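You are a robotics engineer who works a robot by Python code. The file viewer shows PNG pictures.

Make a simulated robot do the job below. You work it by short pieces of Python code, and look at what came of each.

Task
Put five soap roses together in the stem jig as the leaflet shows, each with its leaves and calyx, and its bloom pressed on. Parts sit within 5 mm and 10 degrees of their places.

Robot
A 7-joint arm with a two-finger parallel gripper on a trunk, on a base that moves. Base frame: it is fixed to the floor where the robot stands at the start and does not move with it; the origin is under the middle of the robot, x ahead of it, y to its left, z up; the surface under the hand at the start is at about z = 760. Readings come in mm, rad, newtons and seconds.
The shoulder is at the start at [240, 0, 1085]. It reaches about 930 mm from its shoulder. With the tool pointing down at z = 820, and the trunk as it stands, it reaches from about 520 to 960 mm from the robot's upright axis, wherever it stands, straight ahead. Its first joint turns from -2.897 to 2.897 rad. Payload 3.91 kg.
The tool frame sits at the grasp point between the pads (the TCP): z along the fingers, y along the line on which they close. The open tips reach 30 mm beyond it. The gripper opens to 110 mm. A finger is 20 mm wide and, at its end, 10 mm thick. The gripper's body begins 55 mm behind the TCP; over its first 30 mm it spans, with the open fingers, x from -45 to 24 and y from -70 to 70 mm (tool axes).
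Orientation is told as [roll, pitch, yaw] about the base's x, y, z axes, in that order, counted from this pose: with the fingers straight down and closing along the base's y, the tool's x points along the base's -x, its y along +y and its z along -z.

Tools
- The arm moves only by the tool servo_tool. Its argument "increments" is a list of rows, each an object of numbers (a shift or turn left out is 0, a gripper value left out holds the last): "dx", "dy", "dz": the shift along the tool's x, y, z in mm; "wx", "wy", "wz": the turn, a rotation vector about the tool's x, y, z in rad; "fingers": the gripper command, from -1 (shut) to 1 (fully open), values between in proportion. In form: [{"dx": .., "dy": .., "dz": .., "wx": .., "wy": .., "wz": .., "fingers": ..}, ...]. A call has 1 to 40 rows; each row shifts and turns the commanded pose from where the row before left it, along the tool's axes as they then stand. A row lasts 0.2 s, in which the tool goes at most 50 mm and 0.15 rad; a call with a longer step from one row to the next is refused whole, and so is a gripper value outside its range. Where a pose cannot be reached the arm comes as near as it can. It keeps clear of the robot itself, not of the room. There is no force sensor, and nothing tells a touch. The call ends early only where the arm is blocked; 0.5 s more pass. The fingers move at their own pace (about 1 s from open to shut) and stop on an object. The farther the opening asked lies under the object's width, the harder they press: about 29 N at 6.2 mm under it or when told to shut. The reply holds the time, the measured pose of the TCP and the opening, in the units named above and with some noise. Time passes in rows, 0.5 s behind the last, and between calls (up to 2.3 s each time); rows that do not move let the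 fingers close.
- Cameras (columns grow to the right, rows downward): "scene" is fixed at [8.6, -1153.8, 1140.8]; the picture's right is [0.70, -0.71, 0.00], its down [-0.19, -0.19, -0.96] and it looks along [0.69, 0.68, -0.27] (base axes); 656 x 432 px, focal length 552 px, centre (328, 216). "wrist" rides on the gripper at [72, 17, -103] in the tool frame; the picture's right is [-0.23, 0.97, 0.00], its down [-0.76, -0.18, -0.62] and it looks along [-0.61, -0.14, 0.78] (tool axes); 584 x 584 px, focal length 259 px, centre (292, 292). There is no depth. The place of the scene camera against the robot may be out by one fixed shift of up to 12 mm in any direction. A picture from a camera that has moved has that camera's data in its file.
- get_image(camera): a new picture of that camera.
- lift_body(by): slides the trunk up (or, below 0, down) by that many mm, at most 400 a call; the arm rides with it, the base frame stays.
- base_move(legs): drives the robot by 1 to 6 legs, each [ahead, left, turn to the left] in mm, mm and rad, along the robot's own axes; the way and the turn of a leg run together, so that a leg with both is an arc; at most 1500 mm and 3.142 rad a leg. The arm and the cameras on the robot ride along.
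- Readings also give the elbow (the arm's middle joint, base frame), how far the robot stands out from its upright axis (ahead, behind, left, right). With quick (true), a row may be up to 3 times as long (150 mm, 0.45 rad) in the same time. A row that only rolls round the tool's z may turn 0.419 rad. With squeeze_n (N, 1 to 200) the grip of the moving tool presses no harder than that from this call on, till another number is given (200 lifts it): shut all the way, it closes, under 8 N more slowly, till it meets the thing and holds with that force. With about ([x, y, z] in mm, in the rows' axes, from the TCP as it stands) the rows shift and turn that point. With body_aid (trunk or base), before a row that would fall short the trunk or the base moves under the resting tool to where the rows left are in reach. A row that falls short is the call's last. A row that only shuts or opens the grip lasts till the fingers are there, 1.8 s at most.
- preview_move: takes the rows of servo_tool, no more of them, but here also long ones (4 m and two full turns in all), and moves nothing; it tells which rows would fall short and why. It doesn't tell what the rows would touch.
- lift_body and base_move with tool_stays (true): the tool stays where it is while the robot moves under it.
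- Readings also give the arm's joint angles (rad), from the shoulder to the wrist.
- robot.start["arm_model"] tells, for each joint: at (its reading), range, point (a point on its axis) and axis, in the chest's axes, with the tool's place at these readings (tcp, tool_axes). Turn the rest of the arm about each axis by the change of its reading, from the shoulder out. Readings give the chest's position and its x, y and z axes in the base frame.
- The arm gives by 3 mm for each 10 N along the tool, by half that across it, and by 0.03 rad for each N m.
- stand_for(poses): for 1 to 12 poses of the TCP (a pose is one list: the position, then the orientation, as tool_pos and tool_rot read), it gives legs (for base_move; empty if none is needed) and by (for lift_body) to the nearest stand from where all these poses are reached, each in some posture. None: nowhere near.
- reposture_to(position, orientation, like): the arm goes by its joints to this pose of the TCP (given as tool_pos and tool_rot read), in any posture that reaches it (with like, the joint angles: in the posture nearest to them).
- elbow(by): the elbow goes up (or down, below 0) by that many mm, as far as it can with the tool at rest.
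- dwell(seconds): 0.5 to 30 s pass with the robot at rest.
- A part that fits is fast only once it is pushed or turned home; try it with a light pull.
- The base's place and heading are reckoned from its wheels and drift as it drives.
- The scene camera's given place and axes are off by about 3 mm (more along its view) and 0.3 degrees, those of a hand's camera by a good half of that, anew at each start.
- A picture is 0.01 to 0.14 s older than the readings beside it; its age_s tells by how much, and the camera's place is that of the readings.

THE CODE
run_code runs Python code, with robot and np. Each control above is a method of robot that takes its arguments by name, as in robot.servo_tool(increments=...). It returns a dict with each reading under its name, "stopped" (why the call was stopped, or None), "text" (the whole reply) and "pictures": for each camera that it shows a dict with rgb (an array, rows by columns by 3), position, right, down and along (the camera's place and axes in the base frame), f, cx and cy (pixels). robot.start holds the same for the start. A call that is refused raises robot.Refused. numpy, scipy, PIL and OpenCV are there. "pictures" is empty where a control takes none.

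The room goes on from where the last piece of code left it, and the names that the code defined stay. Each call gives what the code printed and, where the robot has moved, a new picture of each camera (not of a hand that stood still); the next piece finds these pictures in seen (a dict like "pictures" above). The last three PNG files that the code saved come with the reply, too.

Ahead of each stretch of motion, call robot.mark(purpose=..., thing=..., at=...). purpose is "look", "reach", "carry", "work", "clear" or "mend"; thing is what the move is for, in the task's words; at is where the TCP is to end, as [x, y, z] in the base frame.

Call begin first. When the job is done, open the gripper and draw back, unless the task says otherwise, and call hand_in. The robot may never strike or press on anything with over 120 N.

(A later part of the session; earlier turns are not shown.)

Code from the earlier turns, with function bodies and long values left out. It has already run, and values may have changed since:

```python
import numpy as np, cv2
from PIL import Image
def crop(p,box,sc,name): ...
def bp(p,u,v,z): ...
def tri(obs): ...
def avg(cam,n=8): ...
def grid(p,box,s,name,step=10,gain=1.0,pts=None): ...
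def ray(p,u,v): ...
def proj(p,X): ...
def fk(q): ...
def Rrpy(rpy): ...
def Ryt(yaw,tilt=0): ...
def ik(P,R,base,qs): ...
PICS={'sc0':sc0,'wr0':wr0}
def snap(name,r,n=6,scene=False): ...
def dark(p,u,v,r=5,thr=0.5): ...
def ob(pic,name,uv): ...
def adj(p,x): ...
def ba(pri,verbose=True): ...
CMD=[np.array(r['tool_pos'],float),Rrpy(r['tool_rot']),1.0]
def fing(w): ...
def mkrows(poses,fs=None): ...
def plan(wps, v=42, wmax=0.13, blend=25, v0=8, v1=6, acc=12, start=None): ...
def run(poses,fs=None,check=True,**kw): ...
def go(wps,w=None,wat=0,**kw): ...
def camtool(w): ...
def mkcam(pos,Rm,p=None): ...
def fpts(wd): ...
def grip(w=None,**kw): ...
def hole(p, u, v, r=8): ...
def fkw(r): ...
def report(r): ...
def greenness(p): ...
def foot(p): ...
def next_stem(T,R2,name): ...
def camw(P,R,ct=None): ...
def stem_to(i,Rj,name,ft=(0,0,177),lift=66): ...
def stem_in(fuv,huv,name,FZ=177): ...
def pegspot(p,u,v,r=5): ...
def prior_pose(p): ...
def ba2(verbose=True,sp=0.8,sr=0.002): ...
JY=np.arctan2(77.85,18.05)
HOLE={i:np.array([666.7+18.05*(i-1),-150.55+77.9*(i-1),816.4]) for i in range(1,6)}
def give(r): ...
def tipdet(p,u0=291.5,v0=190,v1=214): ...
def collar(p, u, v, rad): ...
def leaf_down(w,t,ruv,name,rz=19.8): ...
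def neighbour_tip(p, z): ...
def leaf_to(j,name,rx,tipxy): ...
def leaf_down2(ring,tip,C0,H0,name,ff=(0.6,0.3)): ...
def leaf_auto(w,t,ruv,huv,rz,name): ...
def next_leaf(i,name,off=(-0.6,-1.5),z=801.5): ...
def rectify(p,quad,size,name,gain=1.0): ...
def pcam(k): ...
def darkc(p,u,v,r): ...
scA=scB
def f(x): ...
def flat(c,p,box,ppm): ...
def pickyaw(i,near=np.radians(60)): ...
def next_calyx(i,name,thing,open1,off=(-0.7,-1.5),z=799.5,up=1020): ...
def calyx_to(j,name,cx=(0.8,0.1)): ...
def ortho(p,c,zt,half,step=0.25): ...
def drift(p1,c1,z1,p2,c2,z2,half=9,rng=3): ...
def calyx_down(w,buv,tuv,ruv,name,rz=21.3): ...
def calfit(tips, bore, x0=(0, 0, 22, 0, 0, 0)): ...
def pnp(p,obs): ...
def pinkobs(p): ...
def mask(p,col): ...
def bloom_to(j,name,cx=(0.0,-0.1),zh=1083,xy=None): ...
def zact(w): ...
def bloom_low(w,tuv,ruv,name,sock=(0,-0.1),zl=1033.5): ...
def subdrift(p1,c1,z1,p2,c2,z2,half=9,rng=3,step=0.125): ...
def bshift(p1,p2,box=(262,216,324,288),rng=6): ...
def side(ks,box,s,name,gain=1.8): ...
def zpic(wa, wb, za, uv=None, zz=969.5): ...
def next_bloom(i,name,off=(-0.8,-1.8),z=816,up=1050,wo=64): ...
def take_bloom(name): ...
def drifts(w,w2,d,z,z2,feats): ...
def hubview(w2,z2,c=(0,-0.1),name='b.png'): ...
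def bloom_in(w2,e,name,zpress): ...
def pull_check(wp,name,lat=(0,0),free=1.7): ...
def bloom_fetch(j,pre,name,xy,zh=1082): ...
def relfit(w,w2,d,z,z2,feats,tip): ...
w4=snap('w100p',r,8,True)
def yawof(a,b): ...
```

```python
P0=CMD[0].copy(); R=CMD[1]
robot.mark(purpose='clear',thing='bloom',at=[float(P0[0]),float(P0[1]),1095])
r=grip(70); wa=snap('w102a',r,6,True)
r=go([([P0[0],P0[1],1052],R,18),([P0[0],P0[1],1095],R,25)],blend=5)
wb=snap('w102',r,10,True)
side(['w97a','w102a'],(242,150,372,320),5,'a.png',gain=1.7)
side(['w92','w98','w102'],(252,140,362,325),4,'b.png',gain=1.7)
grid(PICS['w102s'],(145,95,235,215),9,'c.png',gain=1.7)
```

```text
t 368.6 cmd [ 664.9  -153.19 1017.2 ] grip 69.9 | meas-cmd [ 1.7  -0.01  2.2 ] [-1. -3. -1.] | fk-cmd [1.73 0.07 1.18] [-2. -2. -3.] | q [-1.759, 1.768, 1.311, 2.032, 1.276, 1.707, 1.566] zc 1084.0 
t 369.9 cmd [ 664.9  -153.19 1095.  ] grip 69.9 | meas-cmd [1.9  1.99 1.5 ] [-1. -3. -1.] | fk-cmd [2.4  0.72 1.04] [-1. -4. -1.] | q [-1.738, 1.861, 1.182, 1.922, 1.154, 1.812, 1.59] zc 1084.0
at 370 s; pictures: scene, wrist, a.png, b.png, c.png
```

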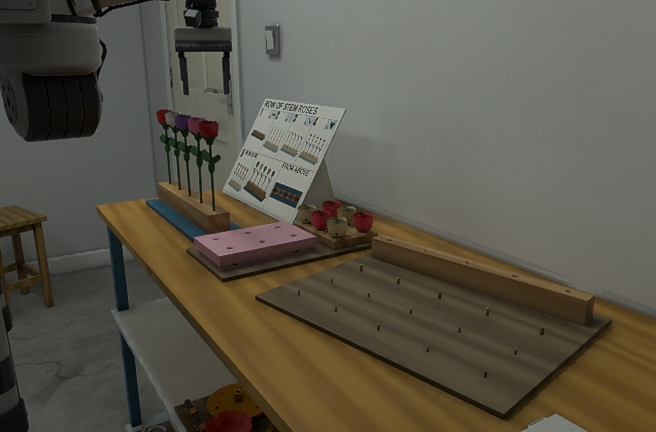

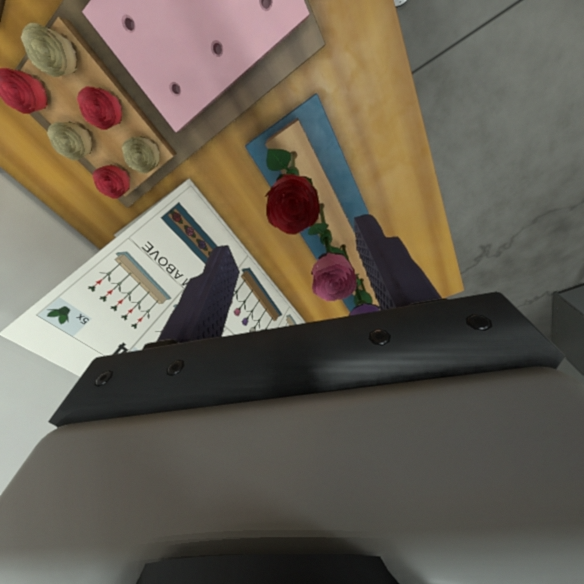

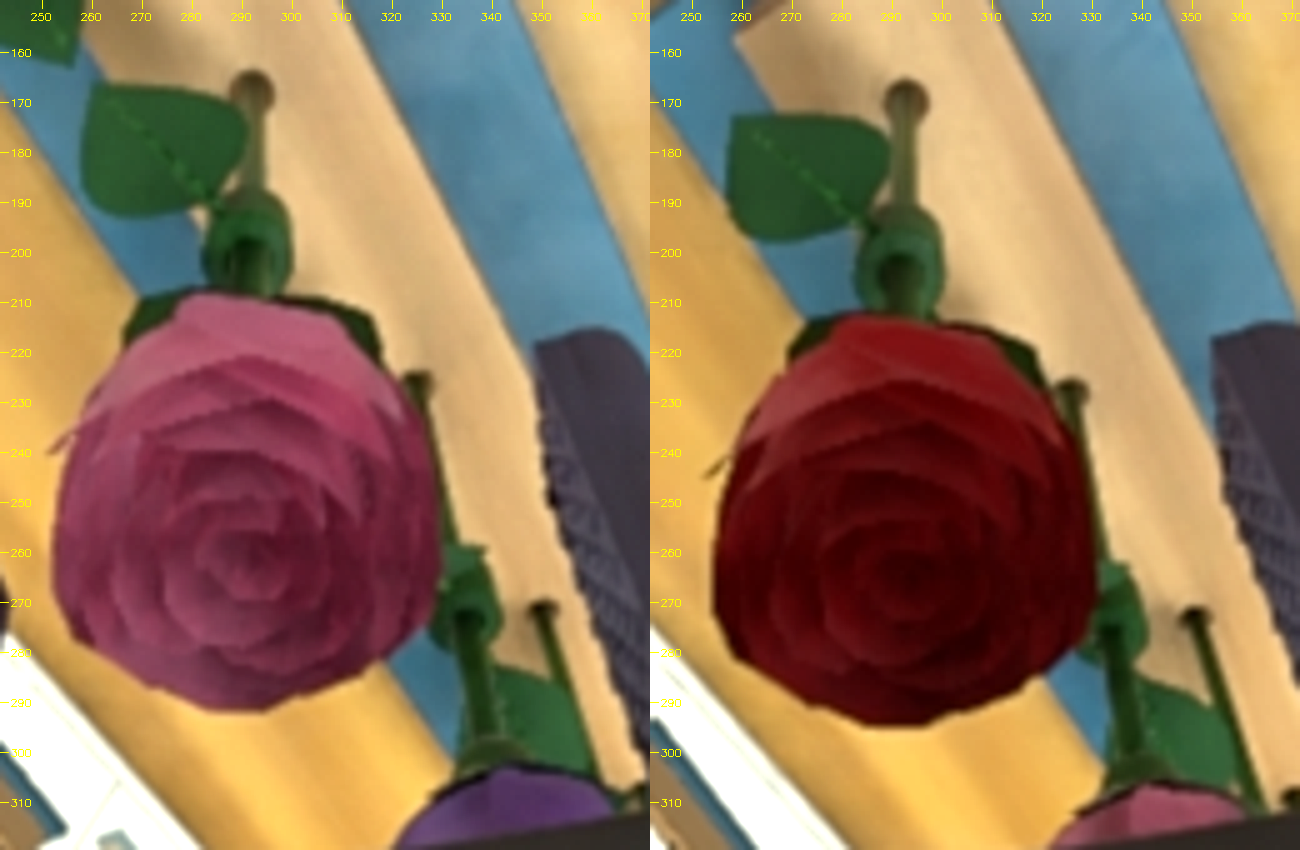

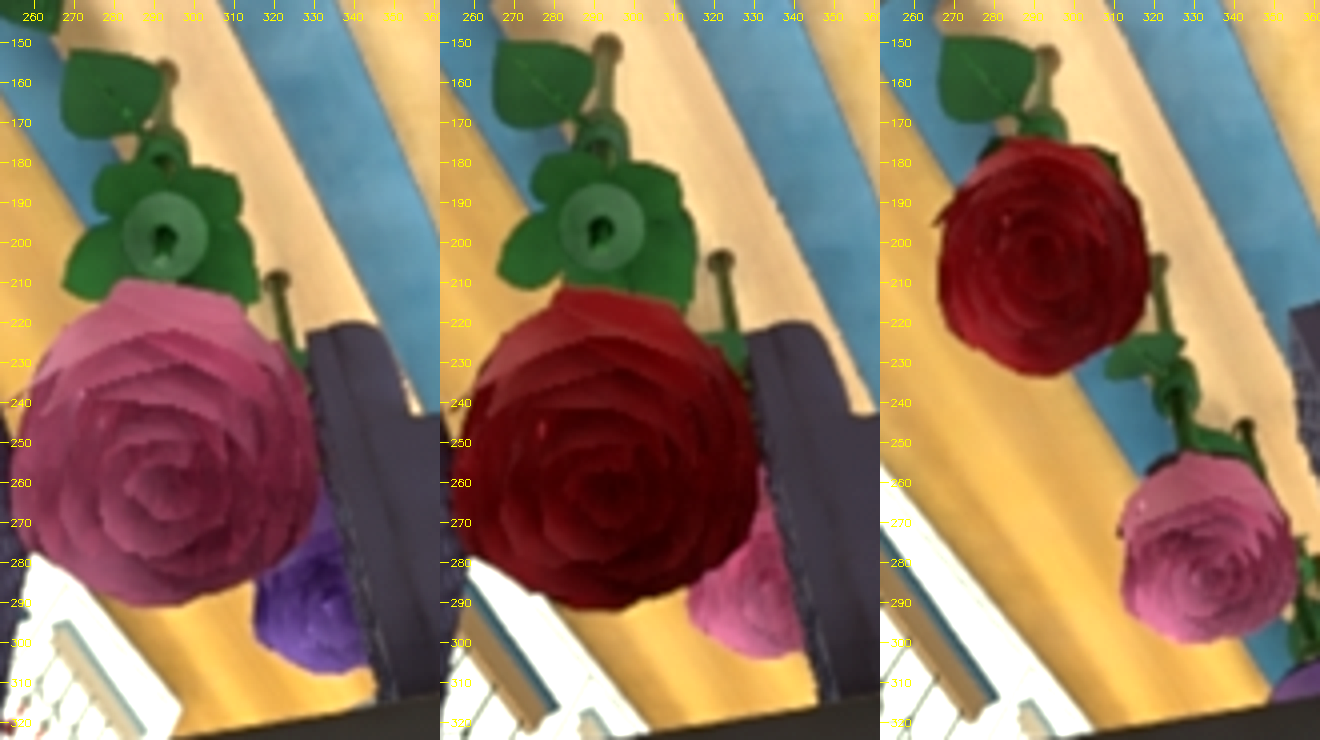

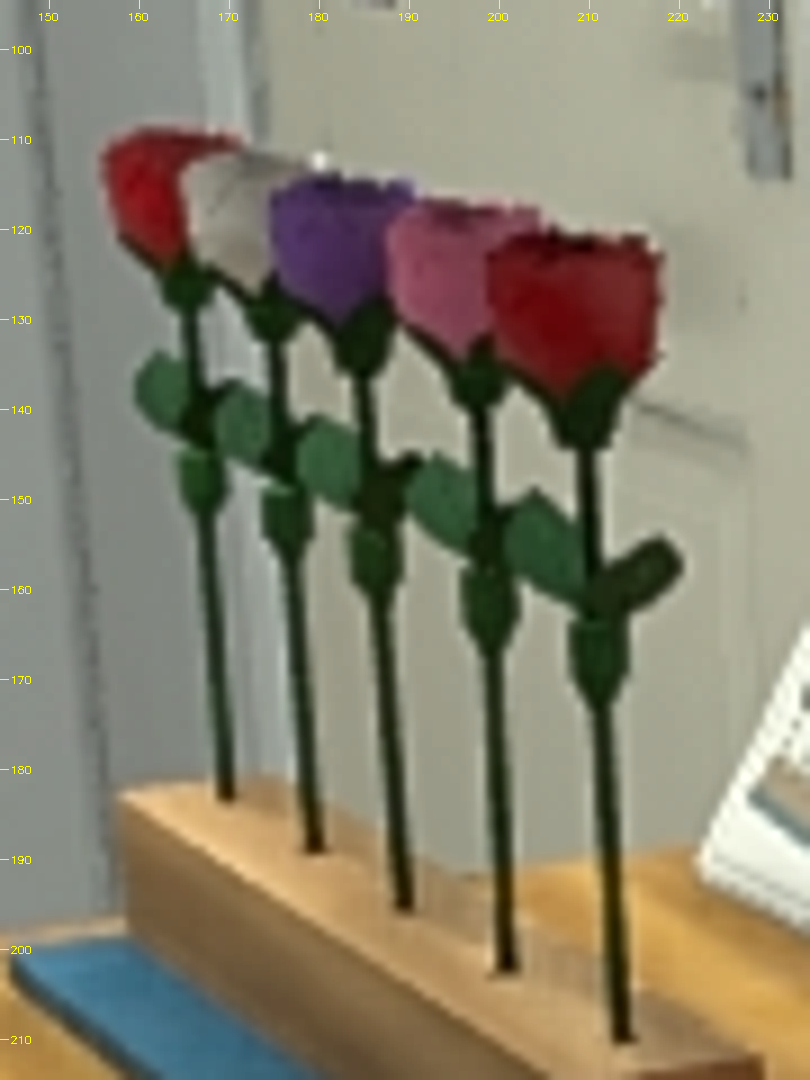

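```python
def stemline(s,j,rows):
    # sub-pixel column of the dark stem in the scene picture
    g=s['f32'].astype(float).sum(2); out=[]
    H=np.array([HOLE[j][0],HOLE[j][1],0.0])
    for zz in rows:
        u,v=proj(scA,H+[0,0,zz]); vi=int(round(v)); 
        uu=u+(vi-v)*0.06
        us=np.arange(int(round(uu))-4,int(round(uu))+5); a=g[vi,us]; bg=np.linspace(a[:1].mean(),a[-1:].mean(),len(a)); wgt=np.clip(bg-a,0,None); wgt[wgt<0.15*wgt.max()]=0
        dist=(H+[0,0,zz]-scA['position'])@scA['along']
        out.append(((wgt*us).sum()/wgt.sum()-uu)*dist/scA['f'])
    return np.array(out)
zs=np.r_[np.arange(832,888,4),948,951,954]
for k in ['w73s','w81s','w86s','w91s','w97s','w98s','w100ps','w102s']:
    o=[]
    for j in (5,4,3,2,1):
        a=stemline(PICS[k],j,zs); p=np.polyfit(zs,a,1); o.append(round(p[0]*(990-772),1))
    print(k,o)
for i in range(3):
    s=avg('scene',6); print([round(np.polyfit(zs,stemline(s,j,zs),1)[0]*(990-772),1) for j in (5,4,3,2,1)])
w=PICS['w102']; Pw,Rw,res=pnp(w,pinkobs(w)); c=camw(Pw,Rw); print(Pw,res)
pts=[]
for j in (1,2,3):
    for zz in (816.4,918.6,1000): pts.append(proj(c,[*HOLE[j],zz]))
a=np.linspace(0,2*np.pi,16,endpoint=False)
for j in (1,2): pts+=list(proj(c,np.c_[HOLE[j][0]+21*np.cos(a),HOLE[j][1]+21*np.sin(a),0*a+1002]))
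grid(w,(252,140,382,325),6,'a.png',gain=1.9,pts=pts)
```

```text
w73s [np.float64(-2.6), np.float64(-0.0), np.float64(-0.5), np.float64(-0.1), np.float64(2.4)]
w81s [np.float64(-0.6), np.float64(-0.1), np.float64(-0.4), np.float64(-0.0), np.float64(2.4)]
w86s [np.float64(-1.3), np.float64(-0.3), np.float64(-0.4), np.float64(-0.1), np.float64(2.4)]
w91s [np.float64(-1.3), np.float64(-0.3), np.float64(1.0), np.float64(-0.1), np.float64(2.5)]
w97s [np.float64(-1.3), np.float64(-0.3), np.float64(-0.7), np.float64(3.7), np.float64(2.5)]
w98s [np.float64(-1.3), np.float64(-0.3), np.float64(-0.6), np.float64(3.7), np.float64(2.5)]
w100ps [np.float64(-1.3), np.float64(-0.3), np.float64(-0.4), np.float64(3.8), np.float64(-0.7)]
w102s [np.float64(-1.3), np.float64(-0.2), np.float64(-1.4), np.float64(3.9), np.float64(-0.0)]
[np.float64(-1.3), np.float64(-0.2), np.float64(-1.4), np.float64(3.8), np.float64(-0.0)]
[np.float64(-1.3), np.float64(-0.2), np.float64(-1.4), np.float64(3.9), np.float64(-0.0)]
[np.float64(-1.3), np.float64(-0.2), np.float64(-1.4), np.float64(3.8), np.float64(-0.0)]
[ 667.42 -150.8  1097.2 ] 0.5245704733902414
Traceback (most recent call last):
  File "code142", line 23, in <module>
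    for zz in (816.4,918.6,1000): pts.append(proj(c,[*HOLE[j],zz]))
                                             ~~~~^^^^^^^^^^^^^^^^^
  File "code4", line 6, in proj
    X=np.array(X,float)-p['position']
      ~~~~~~~~~~~~~~~~~^~~~~~~~~~~~~~
ValueError: operands could not be broadcast together with shapes (4,) (3,)
at 370 s; pictures: none, as the robot has not moved
```

```python
pts=[]
for j in (1,2,3):
    for zz in (816.4,918.6,1000): pts.append(proj(c,[*HOLE[j][:2],zz]))
a=np.linspace(0,2*np.pi,16,endpoint=False)
for j in (1,2): pts+=list(proj(c,np.c_[HOLE[j][0]+21*np.cos(a),HOLE[j][1]+21*np.sin(a),0*a+1002]))
grid(w,(252,140,382,325),6,'a.png',gain=1.9,pts=pts)
print(scA['position'])
```

```text
[   14.75 -1152.83  1134.22]
at 370 s; pictures: a.png
```

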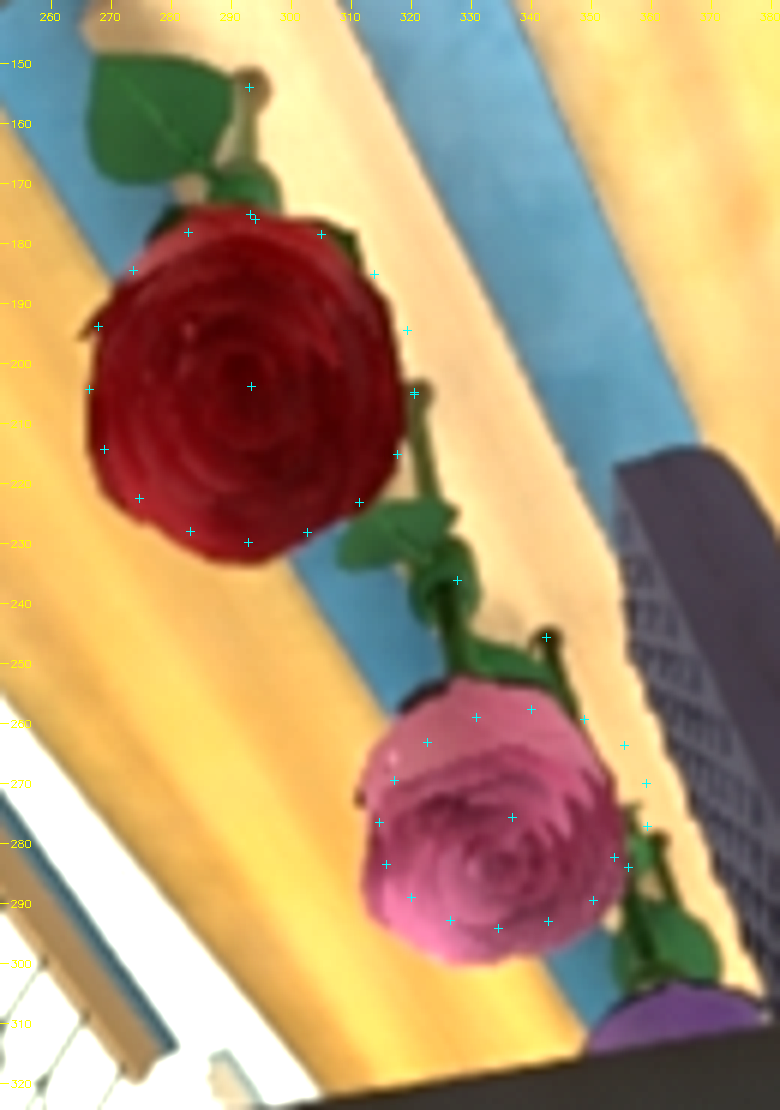

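```python
side(['w86a','w91a','w97a','w102a'],(315,215,365,320),7,'a.png',gain=2.4)
grid(PICS['w102'],(305,195,355,260),16,'b.png',gain=2.6,step=5,pts=[proj(c,[*HOLE[2][:2],zz]) for zz in (816.4,904.6,918.6,959.5)]+list(proj(c,np.c_[HOLE[2][0]+6.5*np.cos(a),HOLE[2][1]+6.5*np.sin(a),0*a+918.6])))
```

```text
at 370 s; pictures: a.png, b.png
```

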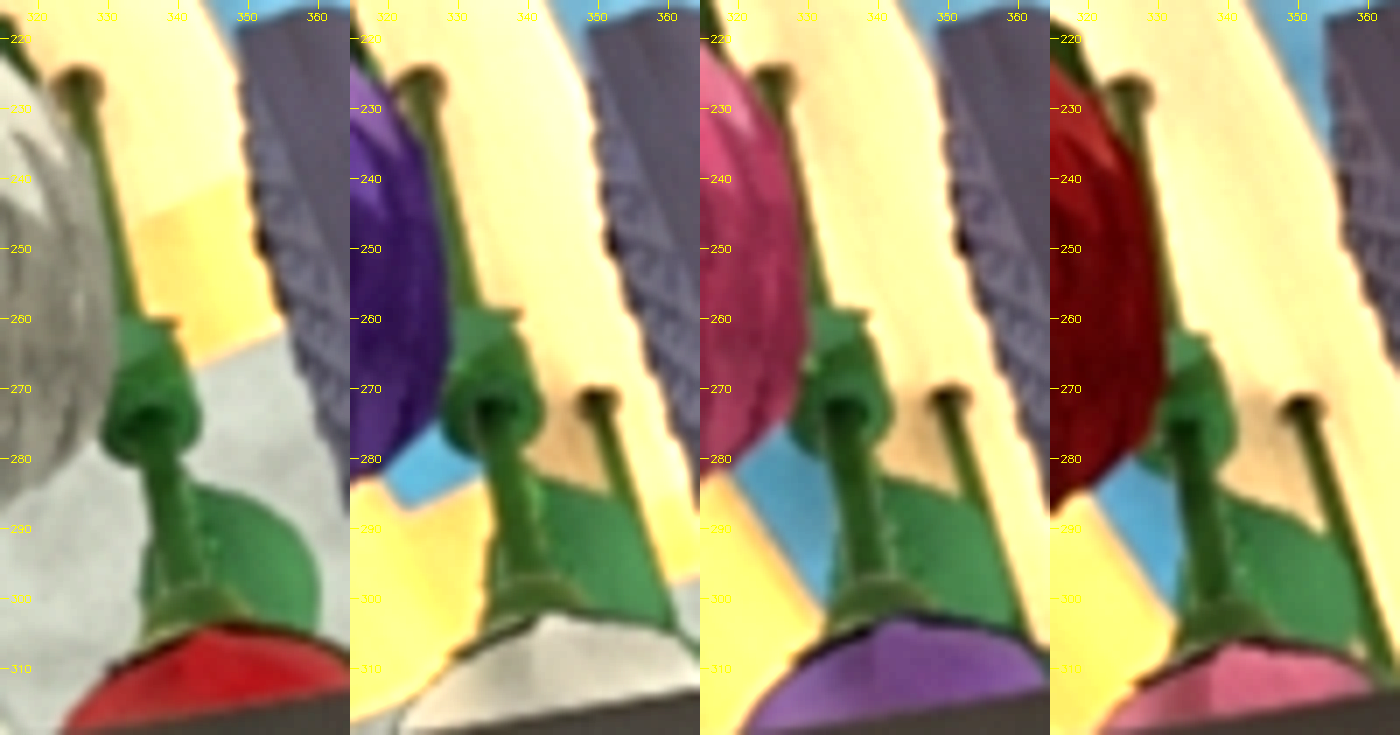

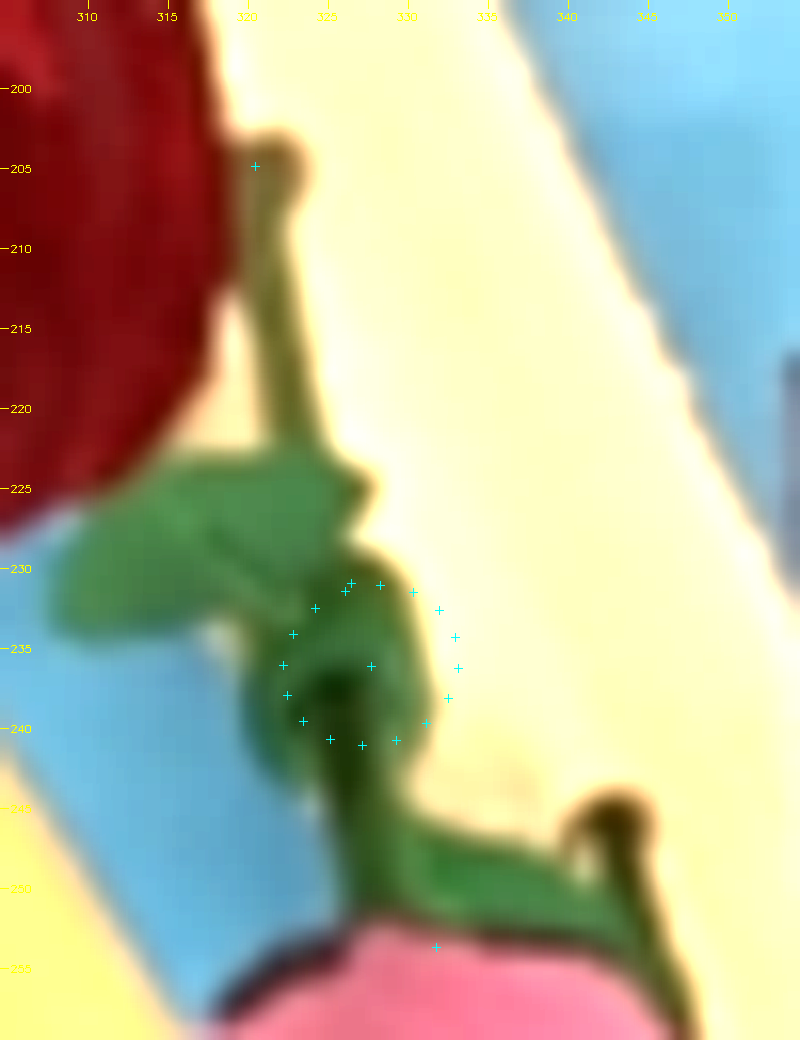

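```python
for k,h,v,rg_ in [('w86a',(325.8,226.7),(343.5,304.2),(336.1,275.0)),('w91a',(324.7,226.0),(342.3,302.7),(335.1,273.6)),('w97a',(325.0,225.8),(342.3,303.2),(335.0,273.8)),('w102a',(326,227.7),(339.8,306.2),(333.8,276.4))]:
    cc=pcam(k); H=bp(cc,*h,816.4); print(k,zact(PICS[k]).round(1),H,(bp(cc,*v,990)-H)[:2],(bp(cc,*rg_,918.6)-H)[:2])
print(bp(c,325.5,238.7,918.6)-[*HOLE[2][:2],0])
```

```text
w86a 1019.2 [738.55 159.83 816.4 ] [-11.2  -21.75] [1.84 1.68]
w91a 1019.8 [720.15  81.45 816.4 ] [-11.14 -21.47] [1.5  1.55]
w97a 1019.6 [702.21   3.7  816.4 ] [-10.83 -20.78] [1.9  1.82]
w102a 1019.2 [683.77 -73.4  816.4 ] [ -8.66 -22.98] [3.87 0.39]
[  4.    0.8 918.6]
at 370 s; pictures: none, as the robot has not moved
```

```python
P0=CMD[0].copy(); R=CMD[1]; T=P0+[-75,-15,20]
robot.mark(purpose='clear',thing='roses',at=T.tolist())
r=go([(T,R)],w=100,v=30)
snap('w103',r,8,True)
s0=robot.start['pictures']['scene']['rgb']; s1=PICS['w103s']['rgb']
Image.fromarray(np.clip(np.vstack([s0[90:432,90:630],s1[90:432,90:630]])*1.6,0,255).astype(np.uint8)).resize((1080,1368),Image.BICUBIC).save('a.png')
grid(PICS['w103s'],(145,95,235,235),8,'b.png',gain=1.7)
print([round(float(np.polyfit(zs,stemline(PICS['w103s'],j,zs),1)[0]*(990-772)),1) for j in (5,4,3,2,1)])
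```

```text
t 371.2 cmd [ 589.9  -168.19 1115.  ] grip 99.9 | meas-cmd [1.8  2.09 1.7 ] [-0. -6. -1.] | fk-cmd [1.37 0.96 1.34] [-3. -6. -0.] | q [-1.915, 1.862, 1.033, 2.107, 1.028, 1.843, 1.532] zc 1084.1 
[-1.3, -0.2, -1.5, 3.8, -0.0]
at 371 s; pictures: scene, wrist, a.png, b.png
```

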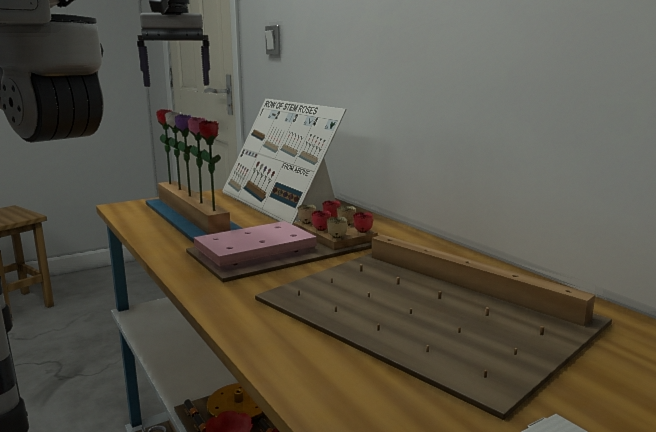

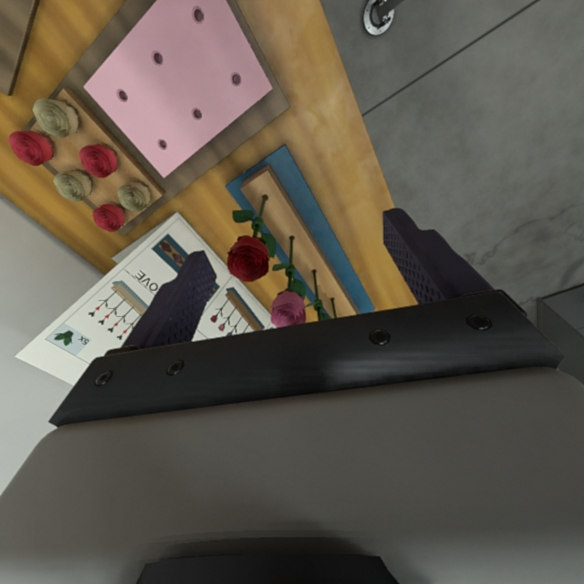

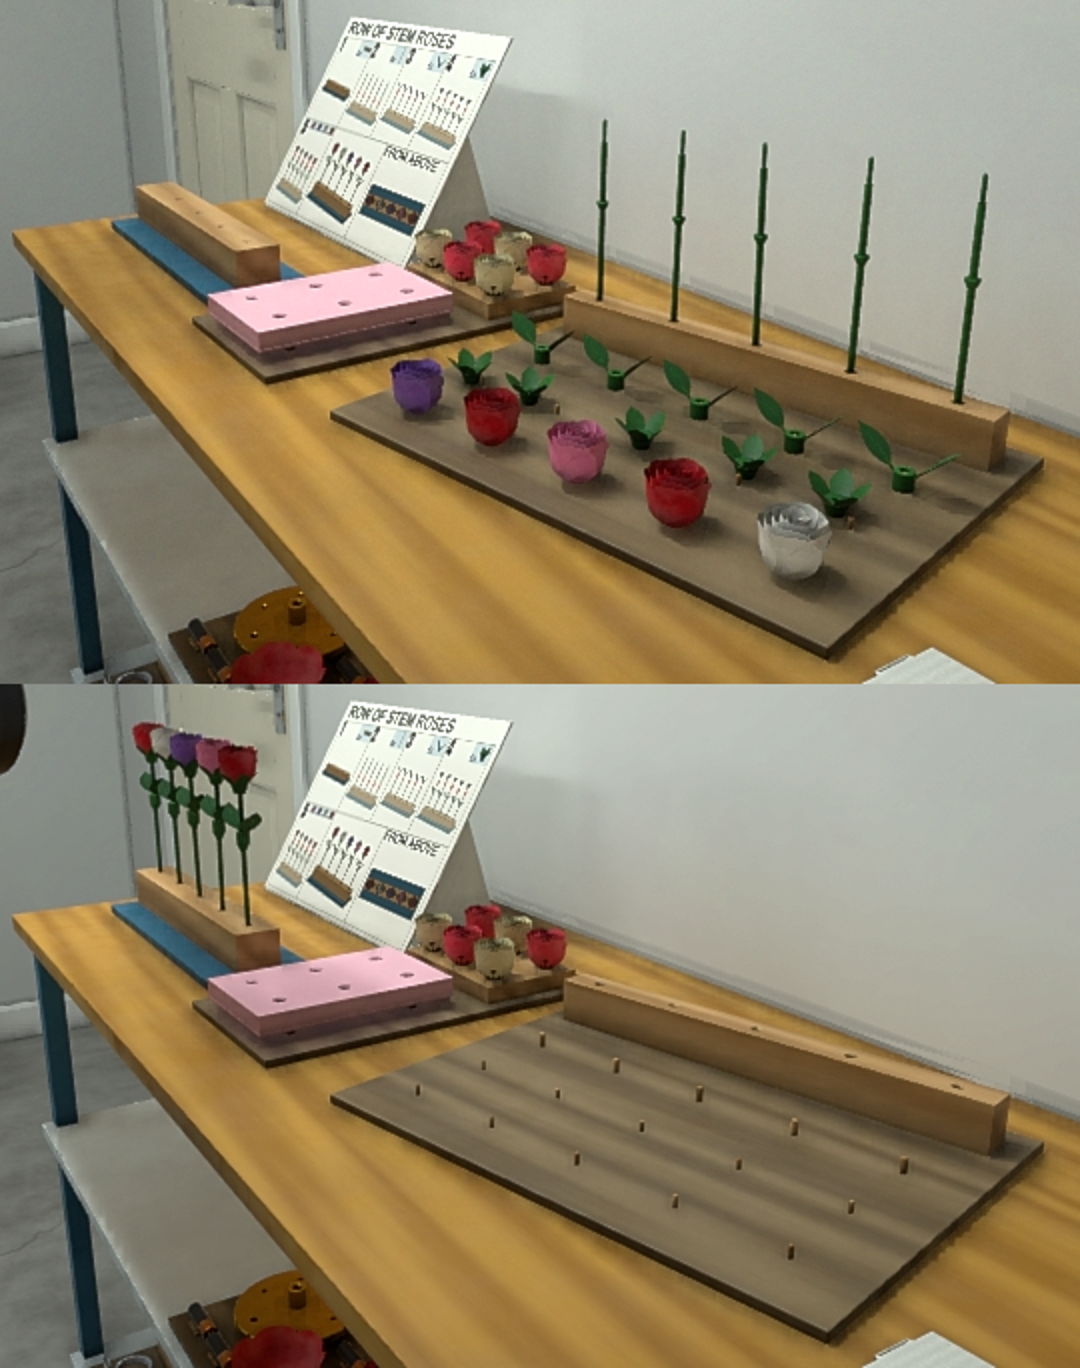

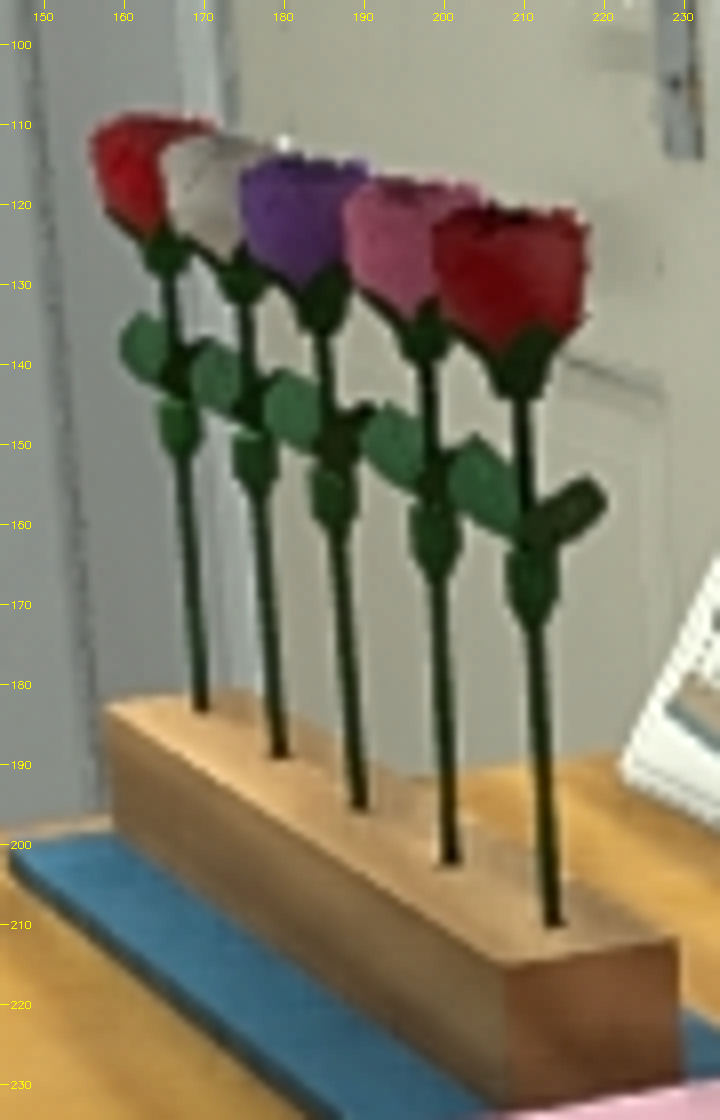

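```python
im=Image.fromarray(PICS['w73']['rgb']).crop((0,60,240,300)).resize((960,960),Image.BICUBIC).rotate(215,Image.BICUBIC,expand=True); im.save('a.png')
im=Image.fromarray(PICS['w87']['rgb']).crop((0,60,200,260)).resize((1000,1000),Image.BICUBIC).rotate(225,Image.BICUBIC,expand=True); im.save('b.png')
```

```text
at 371 s; pictures: a.png, b.png
```

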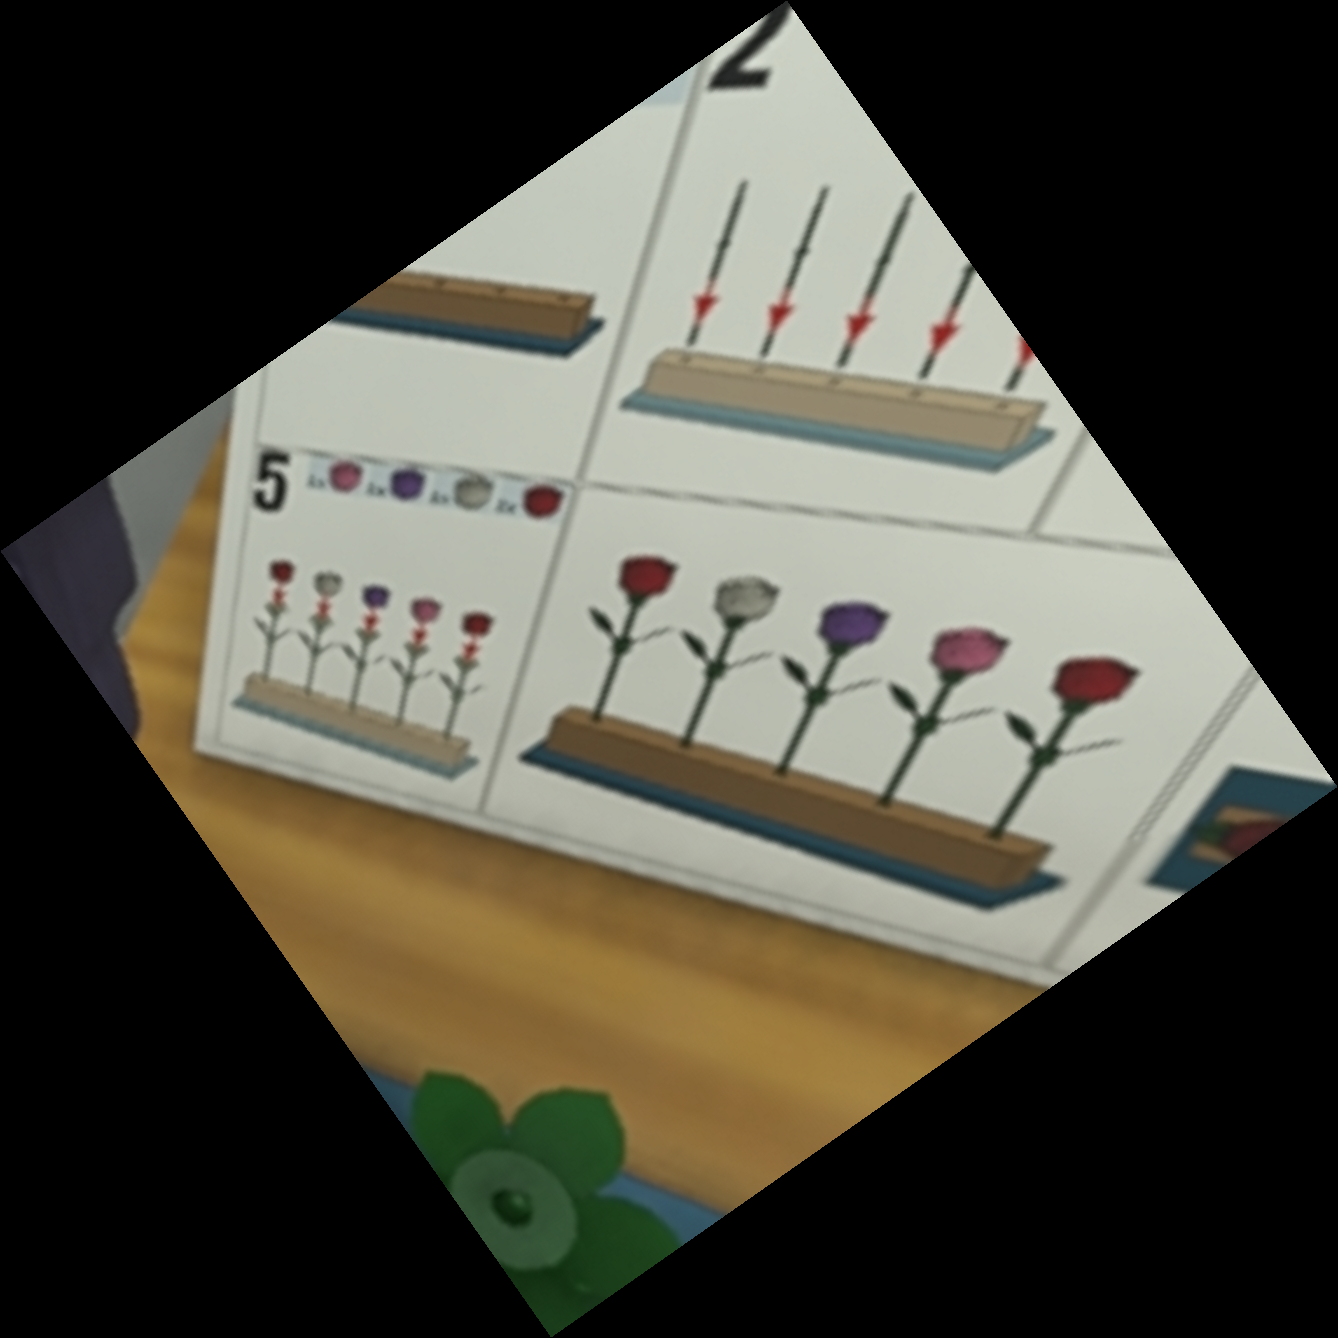

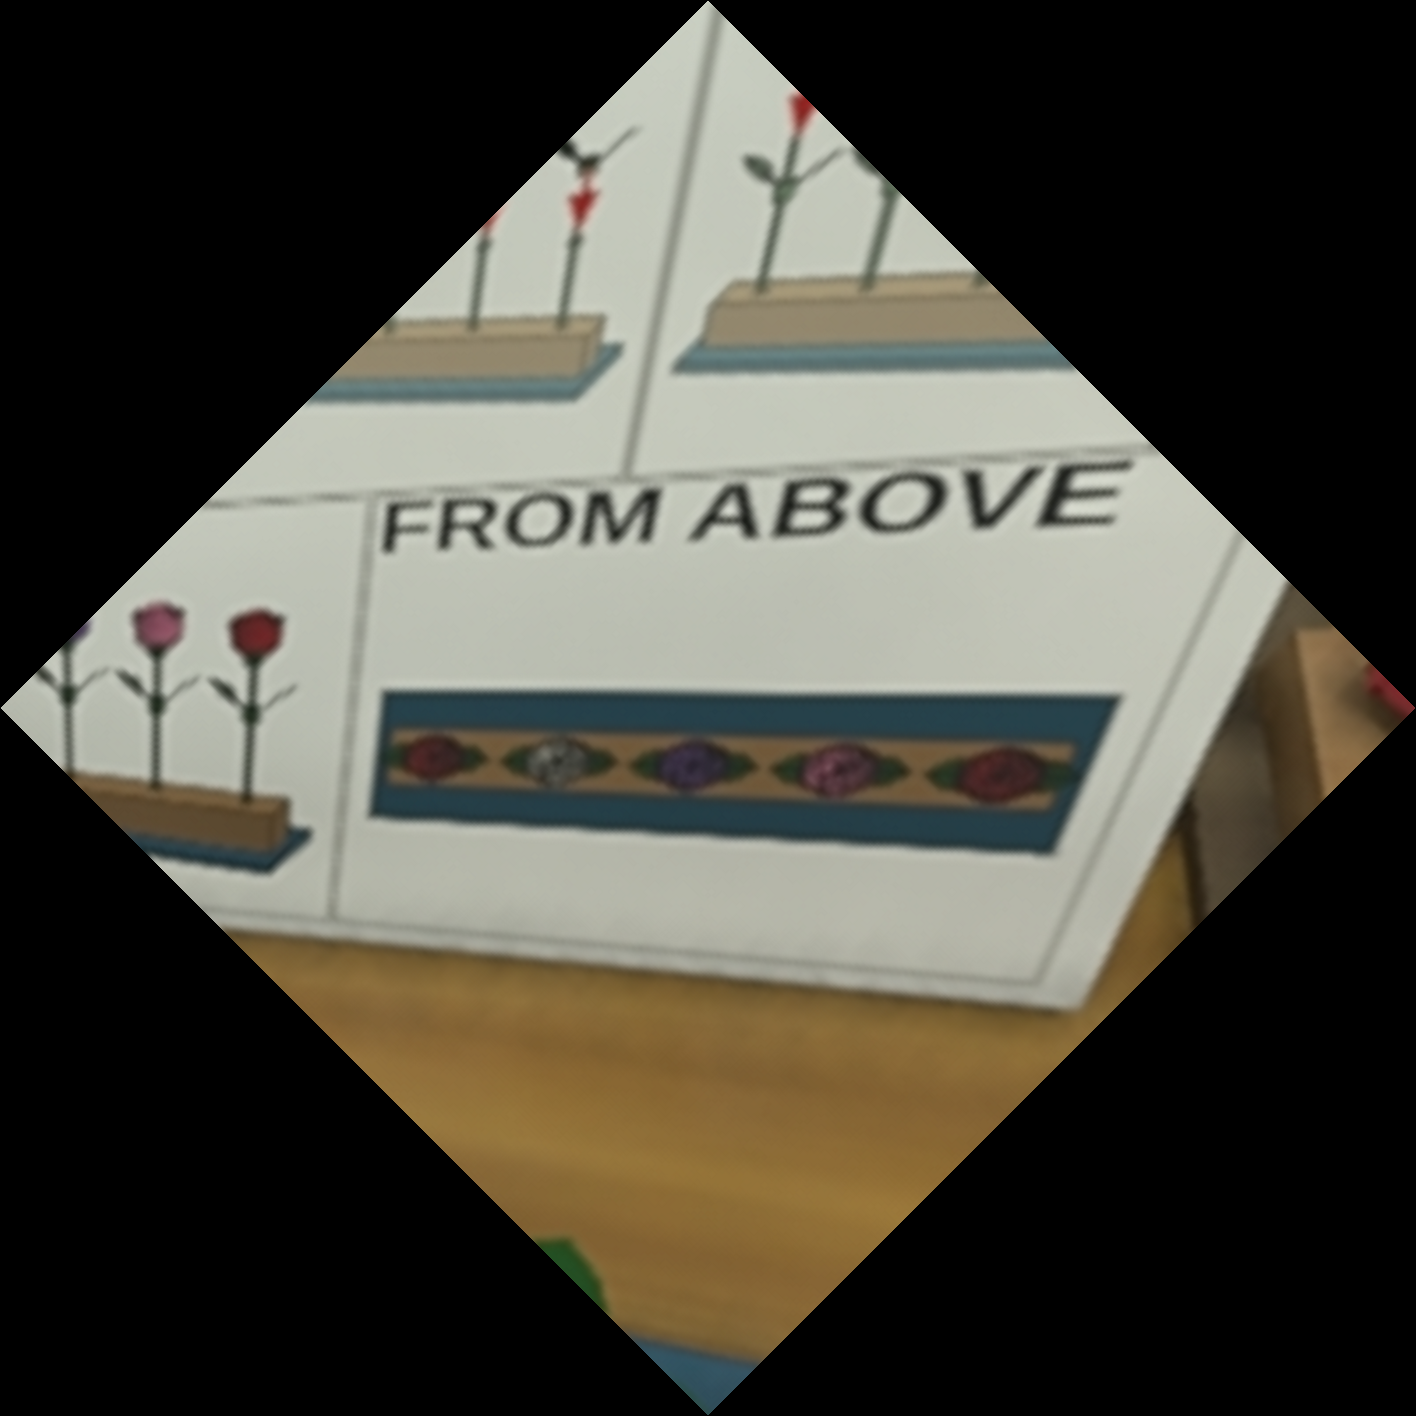

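Request:
hand_in()

```text
Handed in.
```

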